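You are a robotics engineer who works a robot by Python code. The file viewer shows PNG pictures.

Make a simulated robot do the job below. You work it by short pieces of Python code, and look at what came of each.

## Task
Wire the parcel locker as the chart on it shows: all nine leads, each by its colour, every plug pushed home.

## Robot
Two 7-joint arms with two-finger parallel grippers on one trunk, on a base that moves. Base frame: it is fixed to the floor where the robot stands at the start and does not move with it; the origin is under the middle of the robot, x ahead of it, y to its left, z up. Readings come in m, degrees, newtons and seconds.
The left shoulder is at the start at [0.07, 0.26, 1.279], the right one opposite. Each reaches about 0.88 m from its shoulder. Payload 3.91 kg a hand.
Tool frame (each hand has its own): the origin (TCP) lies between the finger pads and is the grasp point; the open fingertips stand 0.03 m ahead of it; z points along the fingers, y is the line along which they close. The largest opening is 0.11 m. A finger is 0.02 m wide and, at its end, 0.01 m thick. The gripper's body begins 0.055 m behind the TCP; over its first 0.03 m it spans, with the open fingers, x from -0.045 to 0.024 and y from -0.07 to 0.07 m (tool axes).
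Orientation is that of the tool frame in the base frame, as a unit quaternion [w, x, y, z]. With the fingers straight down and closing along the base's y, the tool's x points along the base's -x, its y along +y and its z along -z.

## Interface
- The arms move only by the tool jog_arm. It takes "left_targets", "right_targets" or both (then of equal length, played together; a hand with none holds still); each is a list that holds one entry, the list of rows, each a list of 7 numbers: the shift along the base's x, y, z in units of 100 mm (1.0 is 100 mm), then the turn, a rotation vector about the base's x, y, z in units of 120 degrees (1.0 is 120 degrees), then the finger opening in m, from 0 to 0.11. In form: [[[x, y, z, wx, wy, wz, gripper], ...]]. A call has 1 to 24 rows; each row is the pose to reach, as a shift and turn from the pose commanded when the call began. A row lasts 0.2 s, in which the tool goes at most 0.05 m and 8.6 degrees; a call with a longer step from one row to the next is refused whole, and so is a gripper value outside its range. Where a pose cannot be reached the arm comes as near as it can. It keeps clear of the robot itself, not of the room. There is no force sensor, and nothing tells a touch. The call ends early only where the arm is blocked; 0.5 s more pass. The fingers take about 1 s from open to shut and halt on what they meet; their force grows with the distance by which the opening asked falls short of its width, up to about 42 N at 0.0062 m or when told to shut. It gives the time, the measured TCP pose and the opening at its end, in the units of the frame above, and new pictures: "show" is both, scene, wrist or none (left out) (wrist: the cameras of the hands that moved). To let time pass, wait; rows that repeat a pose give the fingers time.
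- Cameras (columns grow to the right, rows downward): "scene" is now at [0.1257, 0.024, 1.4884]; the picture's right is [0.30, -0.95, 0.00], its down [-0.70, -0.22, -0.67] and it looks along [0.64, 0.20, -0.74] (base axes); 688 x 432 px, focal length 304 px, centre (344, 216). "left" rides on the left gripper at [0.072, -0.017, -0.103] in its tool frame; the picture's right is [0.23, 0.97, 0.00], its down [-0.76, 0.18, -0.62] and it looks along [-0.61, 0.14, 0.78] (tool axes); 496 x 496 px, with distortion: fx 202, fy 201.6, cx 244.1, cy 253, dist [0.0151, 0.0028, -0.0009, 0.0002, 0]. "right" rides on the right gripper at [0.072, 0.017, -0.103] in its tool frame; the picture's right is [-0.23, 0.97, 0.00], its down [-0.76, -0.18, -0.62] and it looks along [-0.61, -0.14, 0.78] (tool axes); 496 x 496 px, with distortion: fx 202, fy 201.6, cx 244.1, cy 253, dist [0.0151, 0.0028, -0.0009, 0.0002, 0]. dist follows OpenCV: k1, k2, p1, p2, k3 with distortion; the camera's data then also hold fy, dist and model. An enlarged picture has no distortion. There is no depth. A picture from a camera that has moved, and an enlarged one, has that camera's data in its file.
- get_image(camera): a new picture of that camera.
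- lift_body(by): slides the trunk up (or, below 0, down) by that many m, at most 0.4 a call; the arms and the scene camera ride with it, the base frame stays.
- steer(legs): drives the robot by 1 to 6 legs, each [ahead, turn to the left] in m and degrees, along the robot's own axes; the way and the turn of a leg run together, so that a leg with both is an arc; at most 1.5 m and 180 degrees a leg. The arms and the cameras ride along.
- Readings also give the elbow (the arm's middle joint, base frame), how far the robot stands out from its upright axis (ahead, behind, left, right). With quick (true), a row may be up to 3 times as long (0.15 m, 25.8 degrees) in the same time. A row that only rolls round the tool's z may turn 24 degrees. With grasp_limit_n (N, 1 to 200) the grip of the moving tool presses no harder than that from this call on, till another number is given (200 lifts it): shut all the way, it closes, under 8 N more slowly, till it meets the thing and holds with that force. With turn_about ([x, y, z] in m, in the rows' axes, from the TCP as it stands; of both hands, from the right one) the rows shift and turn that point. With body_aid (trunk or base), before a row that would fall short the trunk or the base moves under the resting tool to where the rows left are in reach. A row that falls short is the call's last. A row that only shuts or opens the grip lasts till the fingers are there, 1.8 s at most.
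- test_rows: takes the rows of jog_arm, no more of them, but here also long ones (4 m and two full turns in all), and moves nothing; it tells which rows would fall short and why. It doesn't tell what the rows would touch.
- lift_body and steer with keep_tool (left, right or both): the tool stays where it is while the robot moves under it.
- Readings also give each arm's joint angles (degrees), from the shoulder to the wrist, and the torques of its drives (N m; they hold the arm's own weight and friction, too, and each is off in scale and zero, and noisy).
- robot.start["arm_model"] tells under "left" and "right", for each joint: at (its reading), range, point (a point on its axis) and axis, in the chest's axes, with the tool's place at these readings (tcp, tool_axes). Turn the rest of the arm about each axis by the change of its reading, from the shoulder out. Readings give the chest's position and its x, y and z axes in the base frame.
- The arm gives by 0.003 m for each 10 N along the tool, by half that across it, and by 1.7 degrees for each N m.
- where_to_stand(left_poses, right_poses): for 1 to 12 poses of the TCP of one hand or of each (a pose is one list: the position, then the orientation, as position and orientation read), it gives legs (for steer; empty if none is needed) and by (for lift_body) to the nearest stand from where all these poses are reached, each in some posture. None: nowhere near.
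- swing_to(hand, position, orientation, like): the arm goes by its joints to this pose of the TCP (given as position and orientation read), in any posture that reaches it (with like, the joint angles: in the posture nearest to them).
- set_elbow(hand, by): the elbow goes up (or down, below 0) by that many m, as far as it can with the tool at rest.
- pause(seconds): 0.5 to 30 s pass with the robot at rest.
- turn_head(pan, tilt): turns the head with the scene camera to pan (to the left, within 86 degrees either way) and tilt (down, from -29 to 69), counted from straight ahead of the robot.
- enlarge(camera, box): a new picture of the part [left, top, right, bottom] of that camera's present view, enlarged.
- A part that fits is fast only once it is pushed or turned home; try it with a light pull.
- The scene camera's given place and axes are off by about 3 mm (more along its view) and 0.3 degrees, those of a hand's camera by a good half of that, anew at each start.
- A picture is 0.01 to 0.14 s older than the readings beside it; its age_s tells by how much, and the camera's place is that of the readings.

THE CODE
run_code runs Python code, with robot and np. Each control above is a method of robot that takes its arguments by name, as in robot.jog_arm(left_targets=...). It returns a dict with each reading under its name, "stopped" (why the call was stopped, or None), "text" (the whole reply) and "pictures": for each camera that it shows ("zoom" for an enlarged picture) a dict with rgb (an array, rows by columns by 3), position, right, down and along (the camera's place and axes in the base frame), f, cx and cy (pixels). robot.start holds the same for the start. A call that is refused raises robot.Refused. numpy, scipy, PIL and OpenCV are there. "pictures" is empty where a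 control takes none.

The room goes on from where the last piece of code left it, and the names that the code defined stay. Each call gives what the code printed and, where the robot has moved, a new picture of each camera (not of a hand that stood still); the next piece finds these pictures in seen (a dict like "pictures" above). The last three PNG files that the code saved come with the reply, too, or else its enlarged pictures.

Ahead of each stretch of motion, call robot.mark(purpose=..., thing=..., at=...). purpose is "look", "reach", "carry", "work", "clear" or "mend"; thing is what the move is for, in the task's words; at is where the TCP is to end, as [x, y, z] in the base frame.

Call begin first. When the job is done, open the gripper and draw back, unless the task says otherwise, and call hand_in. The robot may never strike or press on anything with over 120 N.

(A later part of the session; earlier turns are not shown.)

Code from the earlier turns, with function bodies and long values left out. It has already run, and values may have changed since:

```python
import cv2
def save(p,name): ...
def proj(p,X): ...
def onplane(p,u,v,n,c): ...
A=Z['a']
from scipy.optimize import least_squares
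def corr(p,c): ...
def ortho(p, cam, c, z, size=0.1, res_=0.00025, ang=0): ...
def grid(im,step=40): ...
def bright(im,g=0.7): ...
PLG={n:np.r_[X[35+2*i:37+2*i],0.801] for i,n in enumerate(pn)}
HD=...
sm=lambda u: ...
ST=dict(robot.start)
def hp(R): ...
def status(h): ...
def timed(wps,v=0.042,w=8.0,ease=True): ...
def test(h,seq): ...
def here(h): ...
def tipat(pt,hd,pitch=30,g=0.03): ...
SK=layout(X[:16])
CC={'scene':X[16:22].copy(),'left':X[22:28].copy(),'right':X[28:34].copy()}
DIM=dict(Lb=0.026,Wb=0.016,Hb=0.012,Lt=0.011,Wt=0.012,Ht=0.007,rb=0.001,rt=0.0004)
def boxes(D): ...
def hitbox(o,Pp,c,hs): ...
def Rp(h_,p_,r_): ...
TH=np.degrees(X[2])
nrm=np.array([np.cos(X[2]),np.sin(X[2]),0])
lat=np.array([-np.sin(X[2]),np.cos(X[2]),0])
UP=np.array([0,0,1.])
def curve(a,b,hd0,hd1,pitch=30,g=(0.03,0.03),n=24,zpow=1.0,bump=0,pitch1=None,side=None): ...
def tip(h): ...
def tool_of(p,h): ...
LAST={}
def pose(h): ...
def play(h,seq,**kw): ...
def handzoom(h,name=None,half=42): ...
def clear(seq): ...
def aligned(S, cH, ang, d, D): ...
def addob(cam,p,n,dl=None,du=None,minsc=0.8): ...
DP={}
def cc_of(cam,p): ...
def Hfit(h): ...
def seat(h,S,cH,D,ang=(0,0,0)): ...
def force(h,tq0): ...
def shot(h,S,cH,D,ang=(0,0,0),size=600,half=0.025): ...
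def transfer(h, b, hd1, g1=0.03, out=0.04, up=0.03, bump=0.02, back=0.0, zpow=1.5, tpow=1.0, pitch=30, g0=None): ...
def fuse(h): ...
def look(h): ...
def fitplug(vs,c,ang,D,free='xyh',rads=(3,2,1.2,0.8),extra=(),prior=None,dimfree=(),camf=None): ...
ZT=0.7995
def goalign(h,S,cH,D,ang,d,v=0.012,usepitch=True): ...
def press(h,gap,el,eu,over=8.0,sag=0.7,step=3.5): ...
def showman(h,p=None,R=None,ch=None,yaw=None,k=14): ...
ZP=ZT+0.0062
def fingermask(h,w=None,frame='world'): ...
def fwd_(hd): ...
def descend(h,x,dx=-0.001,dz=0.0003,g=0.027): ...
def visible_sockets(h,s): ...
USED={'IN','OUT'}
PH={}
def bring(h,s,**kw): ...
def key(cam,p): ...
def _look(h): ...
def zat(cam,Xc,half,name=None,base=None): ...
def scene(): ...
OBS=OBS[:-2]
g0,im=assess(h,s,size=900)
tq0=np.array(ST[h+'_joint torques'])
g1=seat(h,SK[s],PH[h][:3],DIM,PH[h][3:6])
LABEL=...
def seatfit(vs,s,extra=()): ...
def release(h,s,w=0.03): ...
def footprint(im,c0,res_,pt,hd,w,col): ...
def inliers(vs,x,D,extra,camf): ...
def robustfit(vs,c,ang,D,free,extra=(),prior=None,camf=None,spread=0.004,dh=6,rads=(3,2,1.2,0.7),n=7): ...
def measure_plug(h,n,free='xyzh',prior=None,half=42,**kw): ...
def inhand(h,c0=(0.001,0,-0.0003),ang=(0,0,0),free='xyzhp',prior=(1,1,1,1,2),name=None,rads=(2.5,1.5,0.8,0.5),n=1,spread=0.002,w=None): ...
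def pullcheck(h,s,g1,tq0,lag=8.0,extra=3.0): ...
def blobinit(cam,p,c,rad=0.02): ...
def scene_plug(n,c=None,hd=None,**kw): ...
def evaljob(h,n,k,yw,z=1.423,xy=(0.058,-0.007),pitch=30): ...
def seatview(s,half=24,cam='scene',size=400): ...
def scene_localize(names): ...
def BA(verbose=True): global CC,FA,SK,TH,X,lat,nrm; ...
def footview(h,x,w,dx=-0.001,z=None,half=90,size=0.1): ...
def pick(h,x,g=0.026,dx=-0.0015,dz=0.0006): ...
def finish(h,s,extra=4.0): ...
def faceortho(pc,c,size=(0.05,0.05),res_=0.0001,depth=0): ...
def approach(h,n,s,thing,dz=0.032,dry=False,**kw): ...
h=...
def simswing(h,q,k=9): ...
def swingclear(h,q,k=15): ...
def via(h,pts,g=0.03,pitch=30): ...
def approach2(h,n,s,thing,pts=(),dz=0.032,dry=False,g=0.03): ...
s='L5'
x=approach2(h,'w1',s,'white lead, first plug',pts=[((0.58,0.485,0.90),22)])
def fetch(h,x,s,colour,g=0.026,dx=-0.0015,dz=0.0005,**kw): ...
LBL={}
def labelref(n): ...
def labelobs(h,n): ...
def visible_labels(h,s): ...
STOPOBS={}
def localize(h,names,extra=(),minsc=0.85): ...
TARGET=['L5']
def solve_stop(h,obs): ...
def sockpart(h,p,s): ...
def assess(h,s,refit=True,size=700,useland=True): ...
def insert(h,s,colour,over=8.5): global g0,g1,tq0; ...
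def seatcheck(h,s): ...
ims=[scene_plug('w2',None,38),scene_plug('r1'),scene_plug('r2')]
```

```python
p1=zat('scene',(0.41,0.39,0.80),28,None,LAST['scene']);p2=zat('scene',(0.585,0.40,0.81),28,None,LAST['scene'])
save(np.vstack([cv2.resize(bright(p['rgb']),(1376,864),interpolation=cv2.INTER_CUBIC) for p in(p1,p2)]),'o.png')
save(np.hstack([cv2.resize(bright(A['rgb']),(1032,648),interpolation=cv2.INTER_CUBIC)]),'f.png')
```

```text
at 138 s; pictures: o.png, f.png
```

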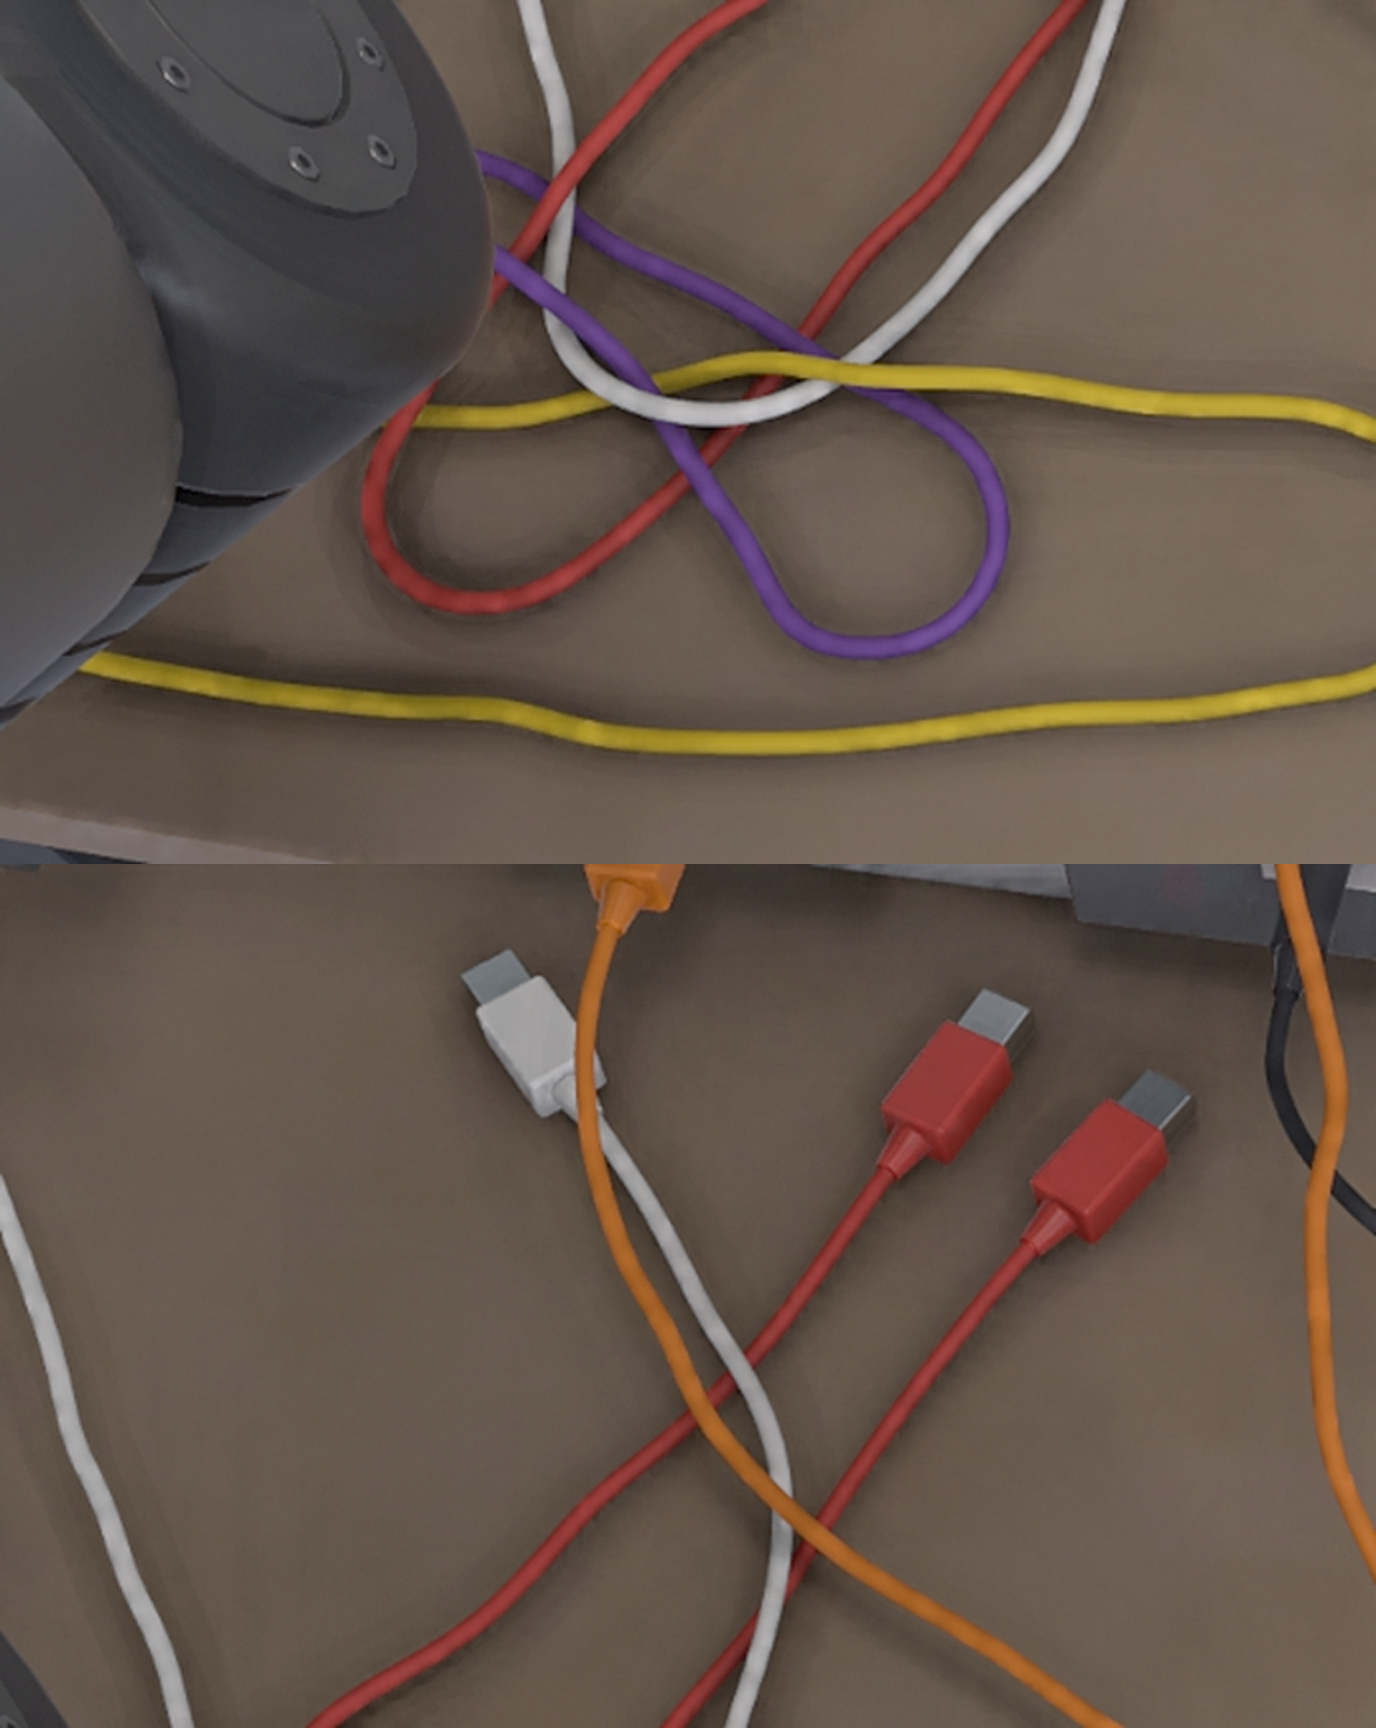

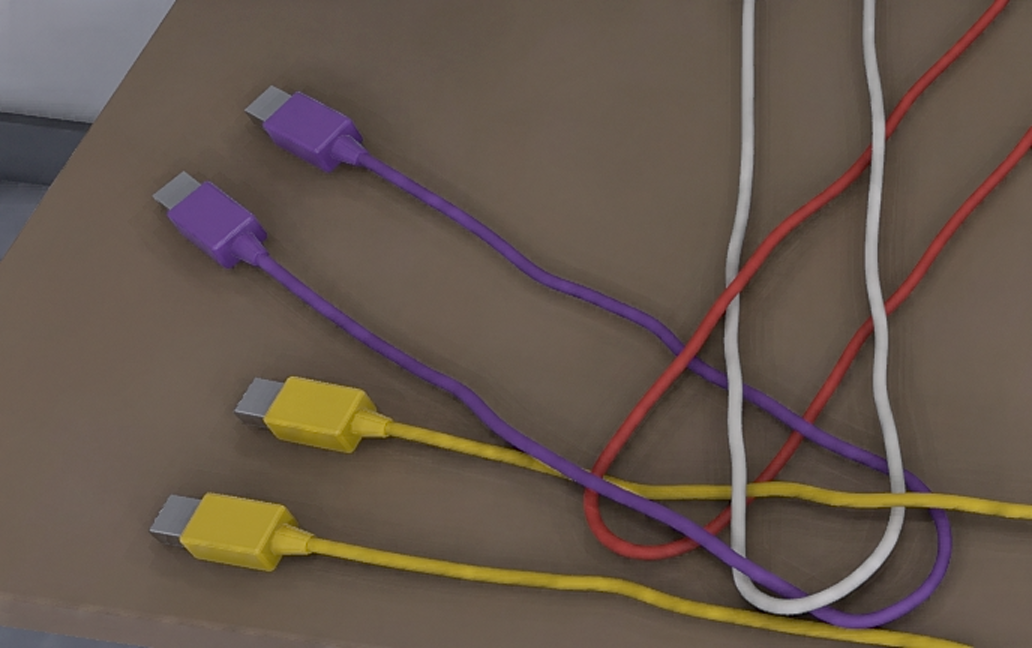

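```python
n='bl1';s='C5';pre=PLG[n]+UP*0.032;a=tip(h);e=a-0.055*nrm+0.02*UP
showman(h,k=10)
w2=[tipat(PLG[n],HD[n]),tipat(pre,HD[n])]+curve(pre,SK[s]-0.05*nrm,HD[n],TH,zpow=1.0,side=-0.06*nrm)+[tipat(SK[s]-0.005*nrm,TH)]
for pts in[[(e,9),((0.48,0.4,0.88),-30),(pre,HD[n])],[(e,9),((0.5,0.5,0.87),-60),((0.46,0.25,0.87),-80),(pre,HD[n])],[(e,9),((0.47,0.42,0.87),30),((0.45,0.25,0.87),-20),(pre,HD[n])]]:
    w=via(h,pts);print(pts[1],test(h,timed(w))[:130],'|',test(h,timed(w+w2))[:130])
```

```text
[  71.   14.  144.   49.   33.  -16. -166.] m [3.] elb [0.418 0.409 1.282]
   [  64.    6.  115.   47.   37.  -30. -139.] m [29.] elb [0.416 0.366 1.245]
   [  53.    1.   87.   49.   32.  -45. -109.] m [24.] elb [0.393 0.332 1.195]
   [ 40.   1.  62.  53.  16. -56. -73.] m [24.] elb [0.348 0.324 1.144]
   [ 31.   8.  43.  53.  -9. -57. -34.] m [31.] elb [0.298 0.356 1.114]
   [ 27.  19.  23.  50. -28. -50.   2.] m [42.] elb [0.265 0.413 1.117]
   [ 28.  31.  -7.  48. -37. -35.  34.] m [46.] elb [0.256 0.472 1.149]
   [ 36.  40. -41.  48. -35. -20.  62.] m [46.] elb [0.265 0.512 1.192]
   [ 51.  45. -86.  51. -24.  -8.  92.] m [49.] elb [0.293 0.533 1.244]
   [  71.   39. -143.   53.   -1.   -1.  131.] m [4.] elb [0.351 0.514 1.298]
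((0.48, 0.4, 0.88), -30) every row is in reach | every row is in reach
((0.5, 0.5, 0.87), -60) every row is in reach | every row is in reach
((0.47, 0.42, 0.87), 30) every row is in reach | every row is in reach
at 138 s; pictures: scene
```

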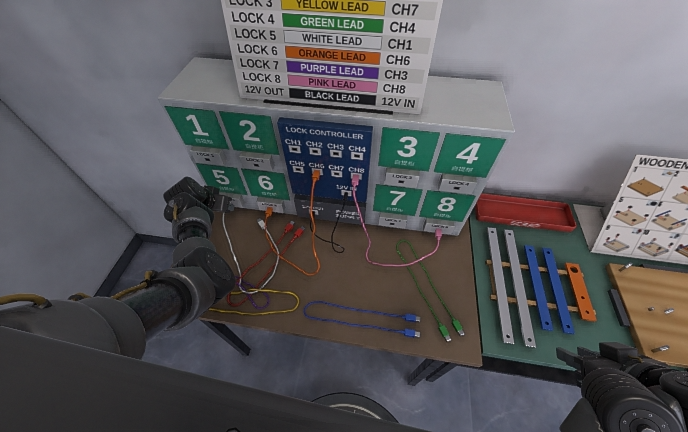

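```python
x=approach2(h,n,s,'blue lead, first plug',pts=[(e,9),((0.475,0.38,0.88),-35)])
```

```text
20 hand clears face 42 mm, table 92 mm | every row is in reach | every row is in reach
  err mm fwd/left/up: cam [-1.4  2.9 -2.4] reading [-1.5  2.6 -2.5] rot [-0.15  0.3   0.05] w 0.0295
left tcp [ 0.4849 -0.0418  0.8613] tip [ 0.487  -0.0565  0.8352] head/pitch/roll [-81.39  29.7   -0.15] w 0.0295 q [27.6, 0.6, -51.4, 68.6, -55.6, -41.6, 18.6] chest [ 0.0592 -0.0058  1.4217] 6.67 t 144.8
   bl1 at [ 0.485  -0.0588  0.8052] shift mm [ 0.6 -0.3 -0.5] ang [-81.3   0.    0. ] (np.float64(47.0), 0.19, 56, array([0.11, 0.36, 0.27, 0.14]))
at 145 s; pictures: scene, left, o.png
```

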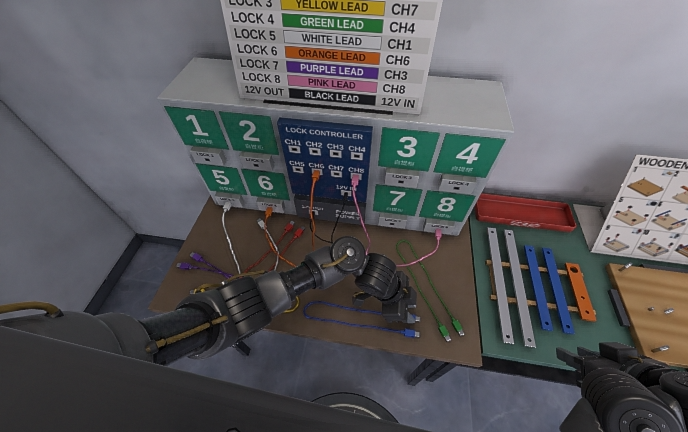

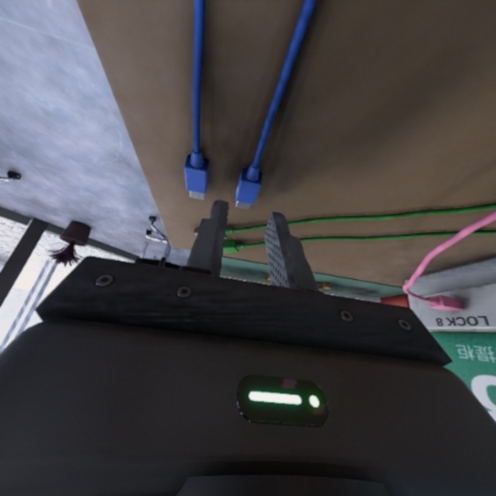

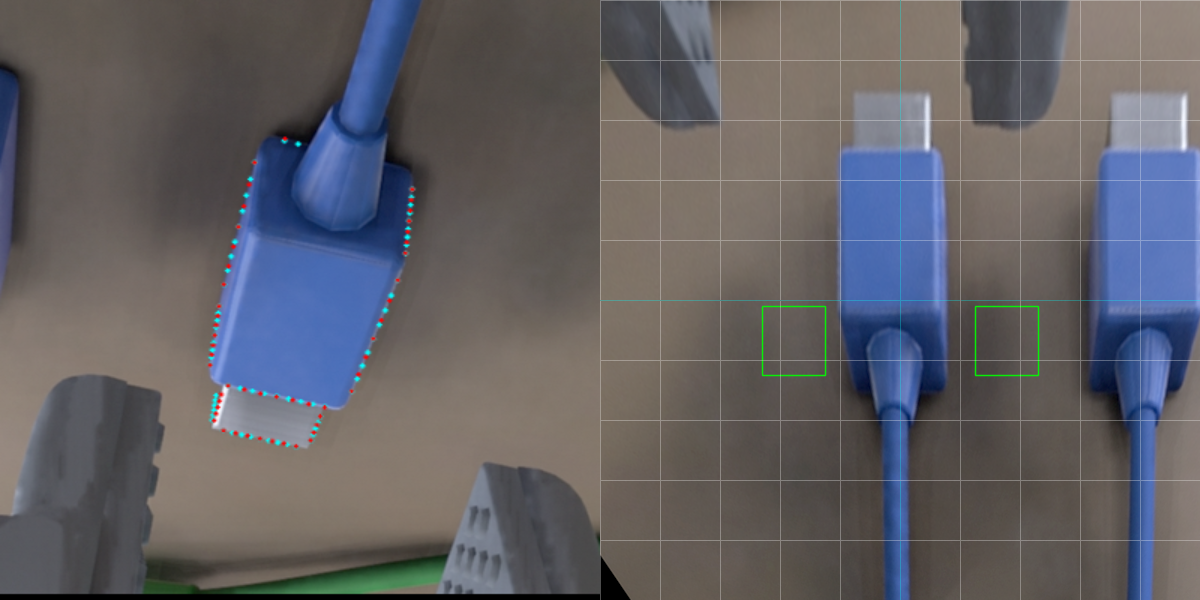

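```python
def bringv(h,s,pts,lift=0.03,off=0.006,dz=-0.0015):
    sg=-1 if h=='left' else 1;b=SK[s]-0.0455*nrm+sg*off*lat+dz*UP;a=tip(h);hd=hp(pose(h)[1])[0]
    P_=([(a+UP*lift,hd+(pts[0][1]-hd)*0.05)] if lift else [])+list(pts)+[(b,TH)]
    seq=timed(via(h,P_,g=0.0));t_=test(h,seq+[tipat(SK[s]-0.025*nrm,TH),tipat(SK[s]-0.004*nrm,TH)]);print(len(seq),clear(seq),t_)
    return seq,'every row' in t_
def deliver(h,s,colour,pts,**kw):
    seq,ok=bringv(h,s,pts,**kw)
    if not ok: return False
    robot.mark(purpose="carry",thing=f"{colour} lead to {LABEL[s]}",at=seq[-1][0].tolist())
    play(h,seq);status(h);g_,im=assess(h,s,size=800);save(im,'o.png');return True
if pick(h,x,g=0.026,dx=-0.0015,dz=0.0003):
    deliver(h,s,'blue',[((0.49,0.08,0.90),-50),((0.54,0.29,1.02),-5)])
```

```text
err mm fwd/left/up: cam [ 0.2 -0.8  1.5] reading [-0.7 -1.1  2.1] rot [ 0.4  -0.15 -0.23] w 0.0255
  in hand mm [ 1.49  0.56 -1.36] ang [0.22 0.44 0.  ] (np.float64(45.5), 0.17, 54, array([0.39, 0.07, 0.23, 0.16, 0.31]))
  w 0.0147 t 146.7
  in hand mm [ 1.49 -0.01 -1.2 ] ang [-0.72  0.06  0.  ] (np.float64(11.9), 0.26, 18, array([0.06, 0.18, 0.22, 0.62]))
15 hand clears face 49 mm, table 81 mm every row is in reach
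  err mm fwd/left/up: cam [ 0.7 -0.6  0.3] reading [ 0.6 -1.4  0.3] rot [-0.3  -0.09  0.01] w 0.0147
left tcp [0.6342 0.3092 1.0691] tip [0.6491 0.3114 1.0431] head/pitch/roll [ 9.11 30.09 -0.3 ] w 0.0147 q [68.1, 36.1, -77.5, 97.0, -72.2, -42.9, 141.7] chest [ 0.0589 -0.0055  1.4219] 6.67 t 150.2
  in hand mm [ 1.49 -0.01 -1.21] ang [-0.75  0.3   0.  ] (np.float64(9.9), 0.16, 19, array([0.06, 0.15, 0.18, 0.54]))
   left C7 score 0.95 left/up [0.7  0.22] size [13.24  8.98]
   left L2 score 0.97 left/up [ 0.29 -0.1 ] size [12.93  8.93]
   left L1 score 0.97 left/up [ 0.05 -0.35] size [12.93  8.98]
  stop offset [-0.25 -0.65  0.07  1.11  0.1  -0.13] res [ 0.   0.3 -0.   0.  -0.1 -0.4]
   socket C5 edges {'L': 0.09, 'T': 0.05, 'B': -0.04}
  stop offset [-0.24 -0.71  0.06  1.17  0.11 -0.02] res [-0.2  0.3 -0.2 -0.  -0.1 -0.4  0.3  0.1]
  shoulder gap 30.6 | tip left -6.93 up -2.29 mm | yaw/pitch/roll [-0.74  0.21 -0.23] torques [21.22, 3.08, 8.67, 1.42, 0.76, -0.45, 0.07]
at 151 s; pictures: scene, left, g.png, o.png
```

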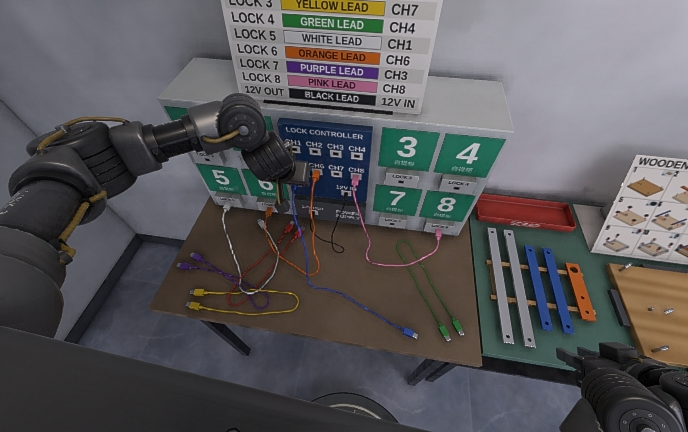

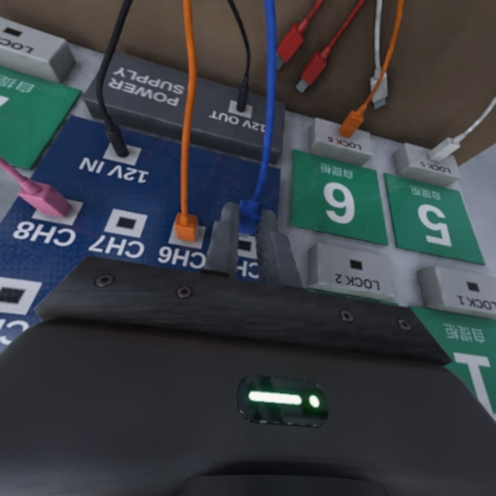

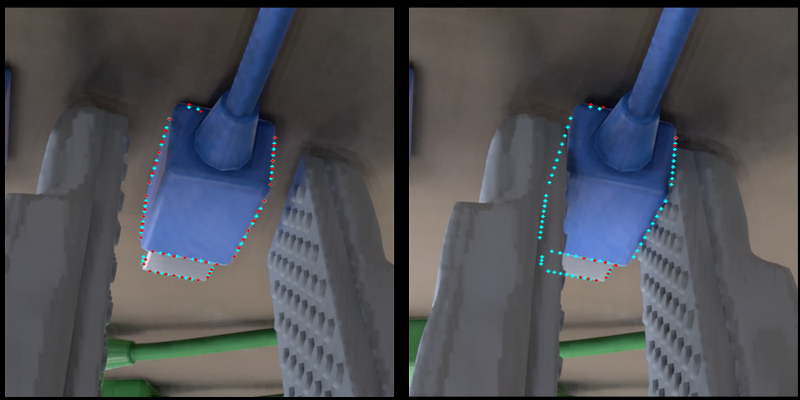

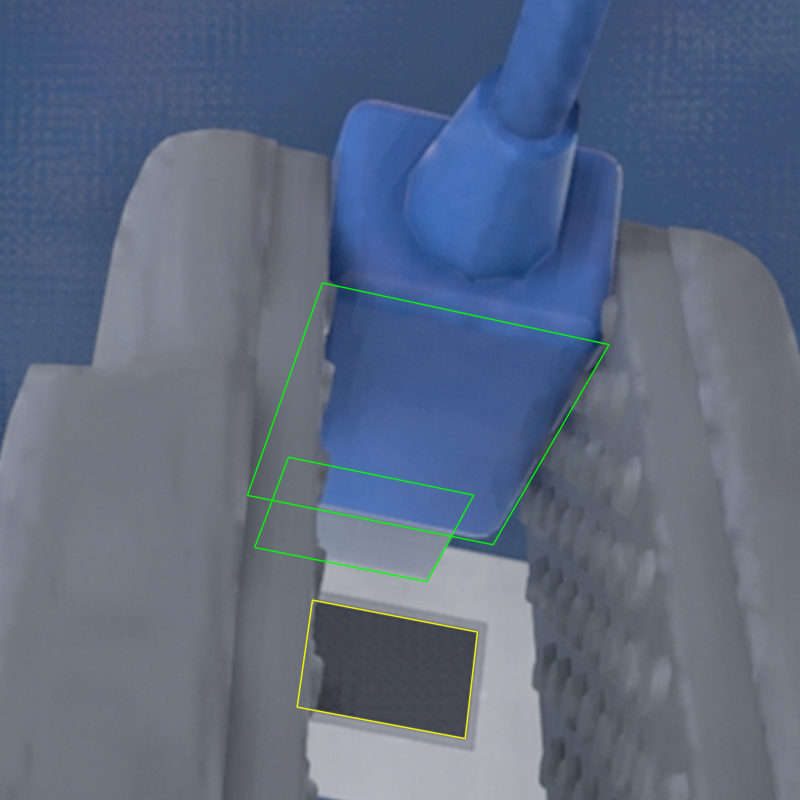

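```python
print(h,s)
if insert(h,s,'blue') and finish(h,s): save(seatcheck(h,s),'r.png')
```

```text
left C5
  err mm fwd/left/up: cam [-0.3 -0.8  0.2] reading [ 0.6 -0.4  0.5] rot [-0.33  0.13 -0.05] w 0.0147
  in hand mm [ 1.49 -0.01 -1.3 ] ang [-0.77 -0.26  0.  ] (np.float64(13.3), 0.25, 18, array([0.06, 0.08, 0.18, 0.28]))
   left C7 score 0.94 left/up [-1.14 -0.27] size [13.31  9.05]
   left L2 score 0.97 left/up [-0.03 -0.48] size [13.01  9.01]
   left L1 score 0.97 left/up [ 0.44 -0.63] size [12.99  9.04]
  stop offset [0.63 0.75 0.04 0.69 0.23 0.16] res [-0.2  0.4  0.3  0.  -0.2 -0.3]
   socket C5 edges {'L': 0.16, 'T': 0.06}
  stop offset [0.65 0.64 0.01 0.83 0.25 0.33] res [-0.6  0.2  0.  -0.1 -0.2 -0.4  0.5  0.3]
  shoulder gap 17.9 | tip left -0.92 up -0.26 mm | yaw/pitch/roll [-0.27 -0.33 -0.28] torques [21.66, 2.65, 8.23, 2.03, 0.74, -0.43, 0.15]
  moved fwd/left/up [19.2  1.6  0.4] asked (26.37, np.float64(0.92), -0.34) w 0.0148 
   left C7 score 0.95 left/up [-0.54  0.84] size [13.3   8.94]
   left L2 score 0.97 left/up [-1.63  0.45] size [12.9   8.92]
  stop offset [-0.82  0.89 -0.24  0.65  0.26 -0.45] res [ 0.1  0.7 -0.1 -0.5]
  shoulder gap -0.5 | tip left 0.20 up 0.04 mm | yaw/pitch/roll [-0.41 -0.02 -0.29] torques [26.95, 3.94, 9.64, -0.88, 2.14, -2.18, 0.13]
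force [13.5  1.7 -0.8]
  moved fwd/left/up [-1.7 -0.2 -1.2] asked (np.float64(-11.960753251863402), 0, 0.6) w 0.0148 
   left C7 score 0.95 left/up [ 0.62 -0.54] size [13.24  8.99]
   left L2 score 0.97 left/up [ 0.33 -0.42] size [12.95  8.96]
  stop offset [-0.07 -0.49  0.53 -0.22 -0.14  0.01] res [ 0.1 -0.2 -0.   0.1]
  shoulder gap -0.0 | tip left 0.16 up 0.04 mm | yaw/pitch/roll [-0.11 -0.97 -0.09] torques [19.08, 3.29, 6.11, 1.87, -1.0, 0.53, 0.13]
force [-5.5  1.6 -1.4]
holds True
  w 0.0295 t 156.1
   left C7 score 0.95 left/up [0.72 0.68] size [13.24  8.99]
   left L2 score 0.97 left/up [0.45 0.59] size [12.95  8.96]
  stop offset [-0.09 -0.62 -0.49  0.08  0.18 -0.12] res [-0.1  0.2  0.1 -0. ]
   left C7 score 0.95 left/up [0.72 0.68] size [13.23  8.99]
   left L2 score 0.97 left/up [0.45 0.59] size [12.95  8.96]
  stop offset [-0.09 -0.62 -0.49  0.08  0.18 -0.12] res [-0.1  0.2  0.1 -0. ]
  seat of C5 if on axis: gap 0.46 left 0.16 (0.35, 40, array([0.1 , 0.04, 0.01]))
at 156 s; pictures: scene, left, o.png, r.png
```

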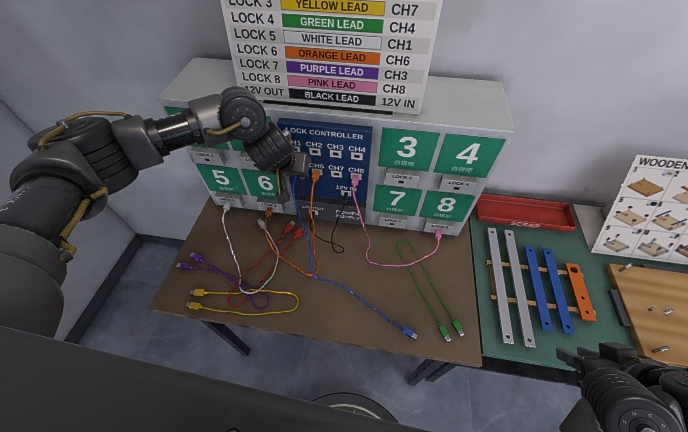

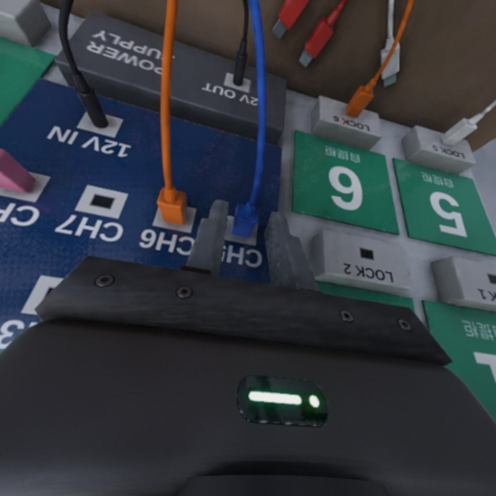

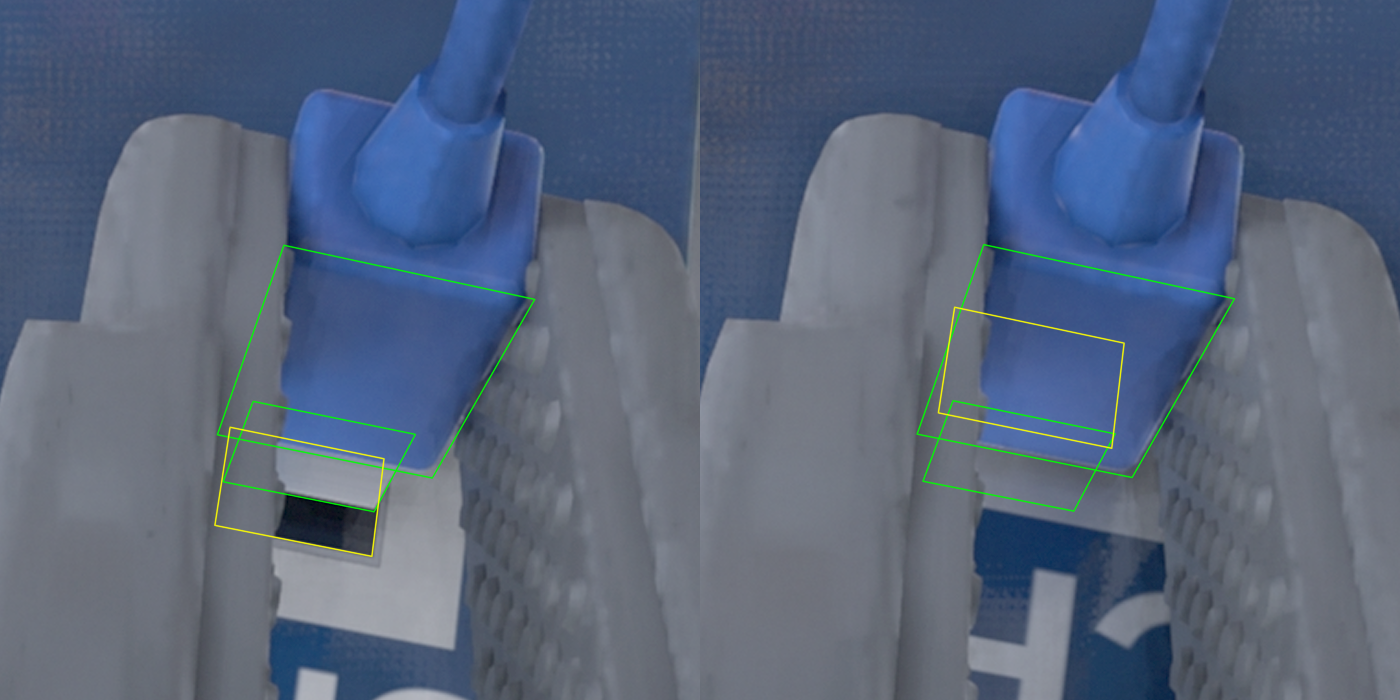

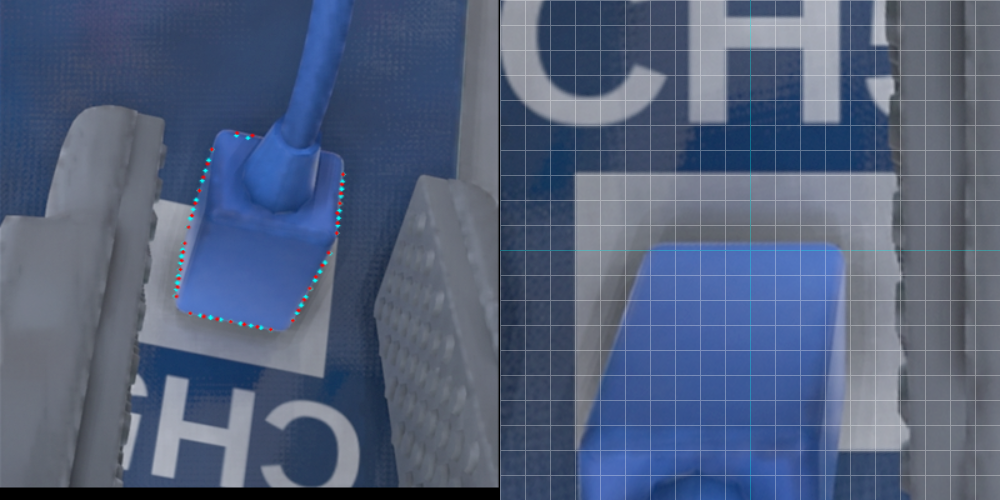

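```python
import inspect
print(USED)
z=robot.enlarge(camera='scene',box=[170,195,340,330])
save(bright(z['pictures']['zoom']['rgb']) if False else z['pictures']['zoom']['rgb'],'o.png')
print(z['pictures']['zoom']['rgb'].shape)
```

```text
{'L8', 'L6', 'C8', 'OUT', 'C6', 'IN', 'L5', 'C5'}
(432, 688, 3)
at 156 s; pictures: o.png
```

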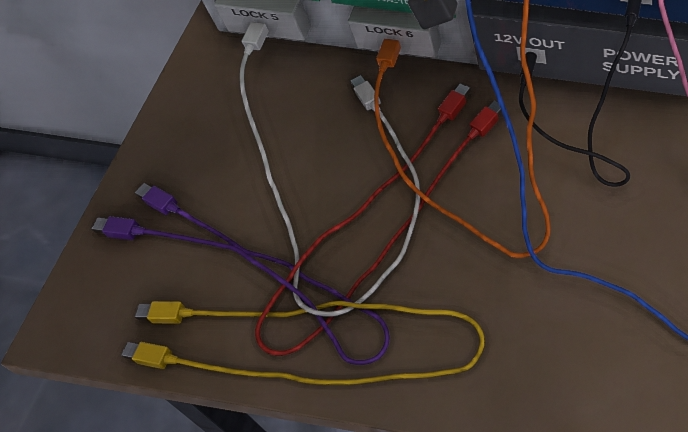

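```python
scene()
z=robot.enlarge(camera='scene',box=[222,255,286,315])
a=z['pictures']['zoom']['rgb']; print(a.shape)
save(cv2.resize(bright(a),None,fx=2.2,fy=2.2,interpolation=cv2.INTER_CUBIC),'o.png')
p=zat('scene',np.array([0.47,0.38,ZT]),95,None,LAST['scene'])
im=grid(bright(ortho(p,'scene',np.array([0.48,0.36]),ZT+0.003,size=0.56,res_=0.0005,ang=0)),100)
save(im,'t.png')
```

```text
(432, 688, 3)
at 156 s; pictures: o.png, t.png
```

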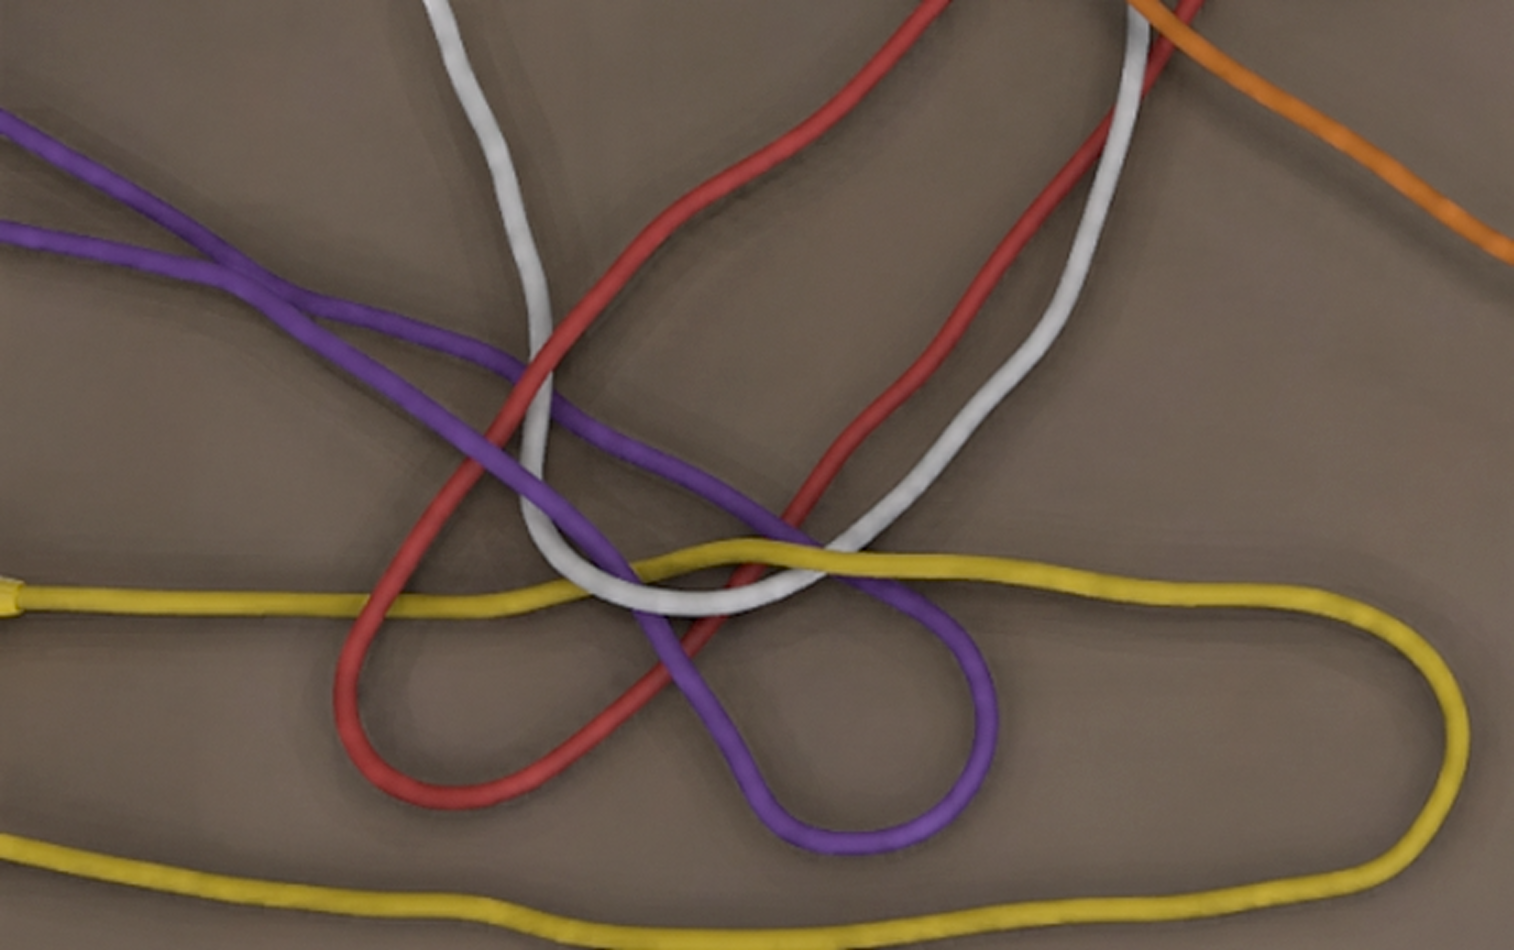

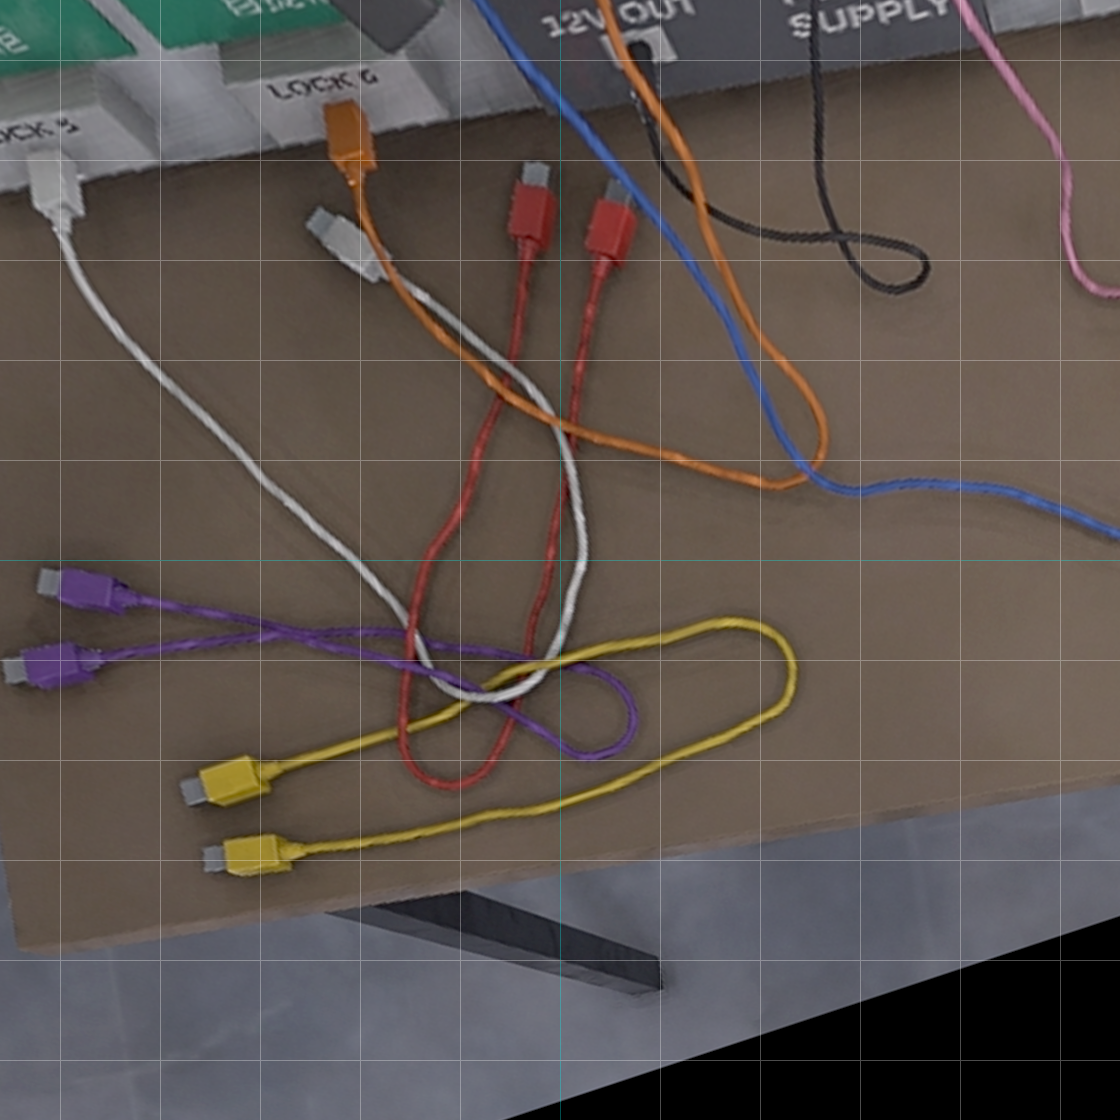

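```python
print({k:SK[k].round(3).tolist() for k in SK})
import time
t0=time.time()
for nm,c,hd,k in [('y1',(0.36,0.40),100,'C7'),('p2',(0.44,0.30),95,'L7'),('p1',(0.45,0.22),97,'C3'),('y2',(0.46,0.15),98,'L3')]:
    PLG['tmp']=np.r_[c,ZP];HD['tmp']=hd
    out=[]
    for yw in (0,6.67,12):
        v,tr=evaljob('left','tmp',k,yw);out.append(round(float(v),1))
    print(nm,k,out,None if tr is None else np.round(tr[0]).tolist(),None if tr is None else np.round(tr[-1]).tolist())
print(time.time()-t0)
```

```text
{'L1': [0.652, 0.579, 1.042], 'L5': [0.652, 0.579, 0.852], 'C1': [0.692, 0.325, 1.114], 'C5': [0.692, 0.325, 1.044], 'L2': [0.674, 0.441, 1.042], 'L6': [0.674, 0.441, 0.852], 'C2': [0.7, 0.274, 1.114], 'C6': [0.7, 0.274, 1.044], 'L3': [0.736, 0.055, 1.042], 'L7': [0.736, 0.055, 0.852], 'C3': [0.709, 0.222, 1.114], 'C7': [0.709, 0.222, 1.044], 'L4': [0.758, -0.083, 1.042], 'L8': [0.758, -0.083, 0.852], 'C4': [0.717, 0.171, 1.114], 'C8': [0.717, 0.171, 1.044], 'IN': [0.713, 0.197, 0.971], 'OUT': [0.697, 0.3, 0.861]}
y1 C7 [10.6, 9.9, 9.9] [0.0, 0.0, -1.0, 2.0, 0.0, -2.0, 2.0] [1.0, -0.0, -0.0, 1.0, -0.0, -2.0, 1.0]
p2 L7 [5.8, 6.8, -1.0] None None
p1 C3 [1.9, 3.6, 5.3] [0.0, 0.0, -1.0, 1.0, 0.0, -2.0, 2.0] [1.0, -0.0, -0.0, 2.0, -0.0, -2.0, 0.0]
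y2 L3 [1.9, 3.2, 5.5] [0.0, -0.0, -1.0, 1.0, 0.0, -2.0, 2.0] [1.0, -0.0, -1.0, 1.0, -0.0, -1.0, 1.0]
4.94826340675354
at 156 s; pictures: none, as the robot has not moved
```

```python
t0=time.time()
for nm,c,hd,k in [('y1',(0.36,0.40),100,'C7'),('p2',(0.44,0.30),95,'L7'),('p1',(0.45,0.22),97,'C3'),('y2',(0.46,0.15),98,'L3')]:
    PLG['tmp']=np.r_[c,ZP];HD['tmp']=hd
    for hh in ('left','right'):
        out=[]
        for z_ in (1.423,1.30):
            for yw in (0,6.67,14,22):
                v,tr=evaljob(hh,'tmp',k,yw,z=z_);out.append(round(float(v),1))
        print(nm,k,hh,out)
print(time.time()-t0)
```

```text
y1 C7 left [10.6, 9.9, 10.1, 11.1, -1.0, -1.0, -1.0, -1.0]
y1 C7 right [-1.0, -1.0, -1.0, -1.0, -1.0, -1.0, -1.0, 2.9]
p2 L7 left [5.8, 6.8, -1.0, -1.0, -1.0, -1.0, -1.0, -1.0]
p2 L7 right [-1.0, -1.0, 6.5, 18.1, -1.0, 5.3, 14.3, 11.6]
p1 C3 left [1.9, 3.6, 6.1, 9.3, -1.0, -1.0, -1.0, -1.0]
p1 C3 right [-1.0, -1.0, 7.4, 9.4, -1.0, -1.0, 1.5, -1.0]
y2 L3 left [1.9, 3.2, 6.5, -1.0, 4.7, 3.5, -1.0, -1.0]
y2 L3 right [15.6, 17.6, 18.2, 15.0, 8.0, 1.7, -1.0, -1.0]
18.531887531280518
at 156 s; pictures: none, as the robot has not moved
```

```python
h='left'
PN=np.array([0.430,0.332,ZT+0.001]);HN=60
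w=transfer(h,PN+UP*0.035,HN,g1=0.052,out=0.05,up=0.025,bump=0.02,zpow=2.0,pitch=0)
seq=timed(w)
pull=[tipat(PN,HN,0,0.052)]+curve(PN+UP*0.004,np.array([0.48,-0.02,ZT+0.018]),HN,50,pitch=0,g=(0,0))
t1=test(h,seq);t2=test(h,timed(w+pull));print(len(seq),clear(seq),t1,t2)
if 'every row' in t1 and 'every row' in t2:
    robot.mark(purpose="reach",thing="yellow and purple leads in the tangle",at=tipat(PN,HN,0)[0].tolist())
    play(h,seq);status(h)
    p=zat(h,PN,70,None,LAST[h])
    im=grid(bright(ortho(p,h,PN,ZT+0.004,size=0.16,res_=0.0002,ang=HN)),50);save(im,'o.png')
```

```text
12 hand clears face 40 mm, table 121 mm left hand would fall short: row 4, 5, 6, 7, 8, 9, 10, 11, 12 (row 4: joint 5, 7 at its end (1 is at the shoulder); short by 0.024 m and 8.0 degrees; another posture of the arm reaches the last pose; with body_aid the robot looks for a place from which the rows are in reach) left hand would fall short: row 3, 4, 5, 6, 7, 8, 9, 10, 11, 12, 13, 14, 15, 16, 17, 18, 19, 20, 21 (row 3: joint 5, 7 at its end (1 is at the shoulder); short by 0.005 m and 1.0 degrees; another posture of the arm reaches the last pose; with body_aid the robot looks for a place from which the rows are in reach)
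at 156 s; pictures: scene
```

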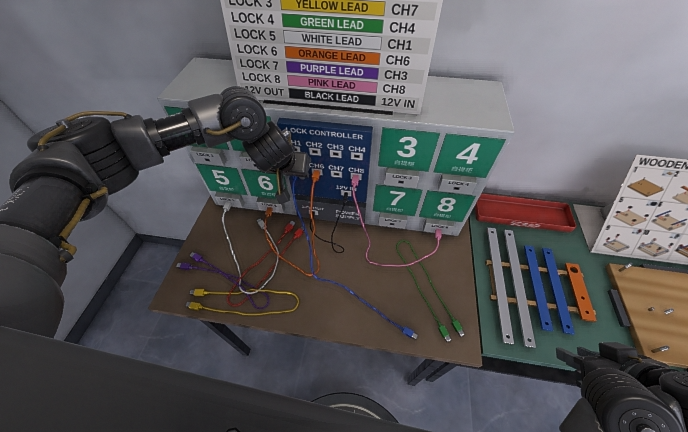

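```python
print([ (j['range']) for j in robot.start['arm_model']['left']['joints']] if 'joints' in robot.start['arm_model']['left'] else robot.start['arm_model']['left'])
status('left');showman('left')
```

```text
{'at': [-28.19, 146.68, 33.29, 87.86, -81.31, 47.8, 122.57], 'range': [[-66.0, 170.0], [-23.0, 147.0], [-147.0, 147.0], [2.0, 144.0], [-84.0, 84.0], [-115.0, 115.0], [-172.0, 172.0]], 'point': [[0.0698, 0.1876, 0.0001], [0.0698, 0.26, 0.0001], [0.1146, 0.3223, 0.0837], [0.2464, 0.4536, 0.2748], [0.4649, 0.3695, 0.2743], [0.4959, 0.4179, 0.2222], [0.4959, 0.4179, 0.1672]], 'axis': [[0.0, -1.0, -0.0001], [0.8814, 0.0001, -0.4723], [-0.3946, -0.5493, -0.7366], [0.2669, 0.6986, -0.6639], [-0.3616, -0.566, -0.7409], [-0.8427, 0.5384, 0.0], [-0.0001, -0.0001, 1.0]], 'slides': [False, False, False, False, False, False, False], 'tcp': [0.4959, 0.4179, 0.0322], 'tool_axes': [[-1.0, 0.0, -0.0001], [0.0, 1.0, 0.0001], [0.0001, 0.0001, -1.0]]}
left tcp [0.6578 0.3211 1.0713] tip [0.6726 0.3236 1.0453] head/pitch/roll [ 9.79 30.11 -0.18] w 0.0295 q [69.4, 35.5, -78.1, 91.3, -68.6, -40.7, 136.6] chest [ 0.06   -0.0056  1.4234] 6.68 t 156.1
   [ 35.   5. -26.  88.  83. -95. -55.] m [1.] elb [0.332 0.309 1.128]
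   [ 32.   5. -22.  91.  68. -94. -43.] m [16.] elb [0.318 0.308 1.117]
   [ 29.   5. -18.  94.  49. -93. -28.] m [22.] elb [0.303 0.305 1.106]
   [ 27.   4. -12.  96.  28. -93. -13.] m [22.] elb [0.292 0.3   1.099]
   [ 25.   2.  -5.  97.   6. -93.   2.] m [22.] elb [0.287 0.294 1.095]
   [ 26.   0.   2.  97. -20. -93.  20.] m [22.] elb [0.29  0.286 1.096]
   [ 27.  -1.   8.  95. -41. -93.  35.] m [22.] elb [0.3   0.282 1.102]
   [ 30.  -2.  14.  93. -61. -94.  50.] m [21.] elb [0.314 0.279 1.111]
   [ 33.  -3.  17.  89. -79. -95.  64.] m [5.] elb [0.33  0.279 1.123]
   [ 57.  32. -55.  89. -79. -50. 128.] m [5.] elb [0.366 0.473 1.257]
   [ 69.  36. -77.  91. -69. -41. 136.] m [15.] elb [0.38  0.49  1.312]
   [ 79.  35. -96.  93. -60. -35. 143.] m [24.] elb [0.394 0.491 1.359]
   [  92.   32. -119.   94.  -49.  -28.  152.] m [20.] elb [0.413 0.474 1.419]
   [ 104.   22. -144.   96.  -32.  -21.  164.] m [3.] elb [0.437 0.424 1.483]
at 156 s; pictures: none, as the robot has not moved
```

```python
a=tip(h)
def mkpath(pts,g0,g1):
    from scipy.interpolate import PchipInterpolator
    hd,p0=hp(pose(h)[1])[:2]
    P_=np.array([np.r_[tip(h),hd,p0]]+[np.r_[p,hd_,pi_] for p,hd_,pi_ in pts]);d=np.r_[0,np.cumsum(np.maximum(np.linalg.norm(np.diff(P_[:,:3],axis=0),axis=1)/0.042,np.linalg.norm(np.diff(P_[:,3:],axis=0),axis=1)/8))]
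    f_=PchipInterpolator(d,P_);out=[here(h)]
    for u in np.linspace(0,1,49)[1:]: q=f_(u*d[-1]);out.append(tipat(q[:3],q[3],q[4],g0+(g1-g0)*sm((u-0.3)/0.4)))
    return out
for pit in (0,15,30):
    print('pitch',pit);p_,R_,_=tipat(PN,HN,pit);showman(h,p_,R_,k=6)
    for mid,hm,pm in [((0.50,0.34,0.90),10,30),((0.48,0.34,0.87),15,15),((0.47,0.34,0.87),15,0),((0.52,0.34,0.90),20,10)]:
        w=mkpath([(a-0.05*nrm+0.025*UP,9.8,30),(np.array(mid),hm,pm),(PN+UP*0.035,HN,pit)],0.03,0.052)
        print('  ',mid,hm,pm,len(timed(w)),test(h,timed(w))[:110])
```

```text
pitch 0
   [  59.   37. -112.   88.  -48.  -23. -169.] m [3.] elb [0.343 0.493 1.248]
   [  9.  -2.  -6.  81.  81. -89. -22.] m [3.] elb [0.187 0.253 1.054]
   [  1.   1.  -3.  90.  37. -91.  20.] m [24.] elb [0.138 0.268 1.046]
   [  0.  -0.  11.  91. -23. -91.  65.] m [23.] elb [0.131 0.268 1.045]
   [  7.   2.  18.  83. -75. -90. 110.] m [9.] elb [0.169 0.294 1.052]
   [ 31.  36. -59.  84. -71. -42. 170.] m [2.] elb [0.252 0.483 1.156]
   (0.5, 0.34, 0.9) 10 30 16 every row is in reach
   (0.48, 0.34, 0.87) 15 15 15 left hand would fall short: row 15 (row 15: joint 5, 7 at its end (1 is at the shoulder); short by 0.002 m and
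   (0.47, 0.34, 0.87) 15 0 15 left hand would fall short: row 15 (row 15: joint 5, 7 at its end (1 is at the shoulder); short by 0.002 m and
   (0.52, 0.34, 0.9) 20 10 13 left hand would fall short: row 13 (row 13: joint 5, 7 at its end (1 is at the shoulder); short by 0.004 m and
pitch 15
   [  41.   35.  -85.   90.  -65.  -53. -171.] m [1.] elb [0.294 0.475 1.178]
   [  5. -22.  16.  89.  67. -56. -31.] m [1.] elb [0.178 0.137 1.073]
   [  0.   3. -20.  90.  65. -77.   8.] m [19.] elb [0.128 0.273 1.045]
   [ -2.  16. -24.  95.  14. -84.  65.] m [31.] elb [0.102 0.351 1.055]
   [  3.  20. -20.  93. -48. -82. 122.] m [33.] elb [0.135 0.388 1.068]
   [ 23.  32. -52.  89. -71. -66. 170.] m [2.] elb [0.225 0.454 1.122]
   (0.5, 0.34, 0.9) 10 30 15 every row is in reach
   (0.48, 0.34, 0.87) 15 15 15 left hand would fall short: row 14, 15 (row 14: joint 5, 7 at its end (1 is at the shoulder); short by 0.003 m
   (0.47, 0.34, 0.87) 15 0 15 left hand would fall short: row 14, 15 (row 14: joint 5, 7 at its end (1 is at the shoulder); short by 0.004 m
   (0.52, 0.34, 0.9) 20 10 13 left hand would fall short: row 12, 13 (row 12: joint 5, 7 at its end (1 is at the shoulder); short by 0.009 m
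pitch 30
   [  32.   29.  -75.   87.  -73.  -77. -169.] m [3.] elb [0.269 0.437 1.133]
   [  58.   19. -124.   88.  -68.  -53. -133.] m [16.] elb [0.388 0.391 1.215]
   [ -3.  -0. -25.  88.  72. -58.   8.] m [12.] elb [0.112 0.248 1.044]
   [  9.  21. -62.  88.  68. -80.  47.] m [16.] elb [0.157 0.381 1.068]
   [ 14.  32. -64.  95.   9. -86. 107.] m [29.] elb [0.173 0.446 1.1  ]
   [ 23.  30. -63.  90. -60. -83. 170.] m [2.] elb [0.227 0.441 1.115]
   (0.5, 0.34, 0.9) 10 30 15 every row is in reach
   (0.48, 0.34, 0.87) 15 15 15 every row is in reach
   (0.47, 0.34, 0.87) 15 0 16 every row is in reach
   (0.52, 0.34, 0.9) 20 10 14 every row is in reach
at 156 s; pictures: scene
```

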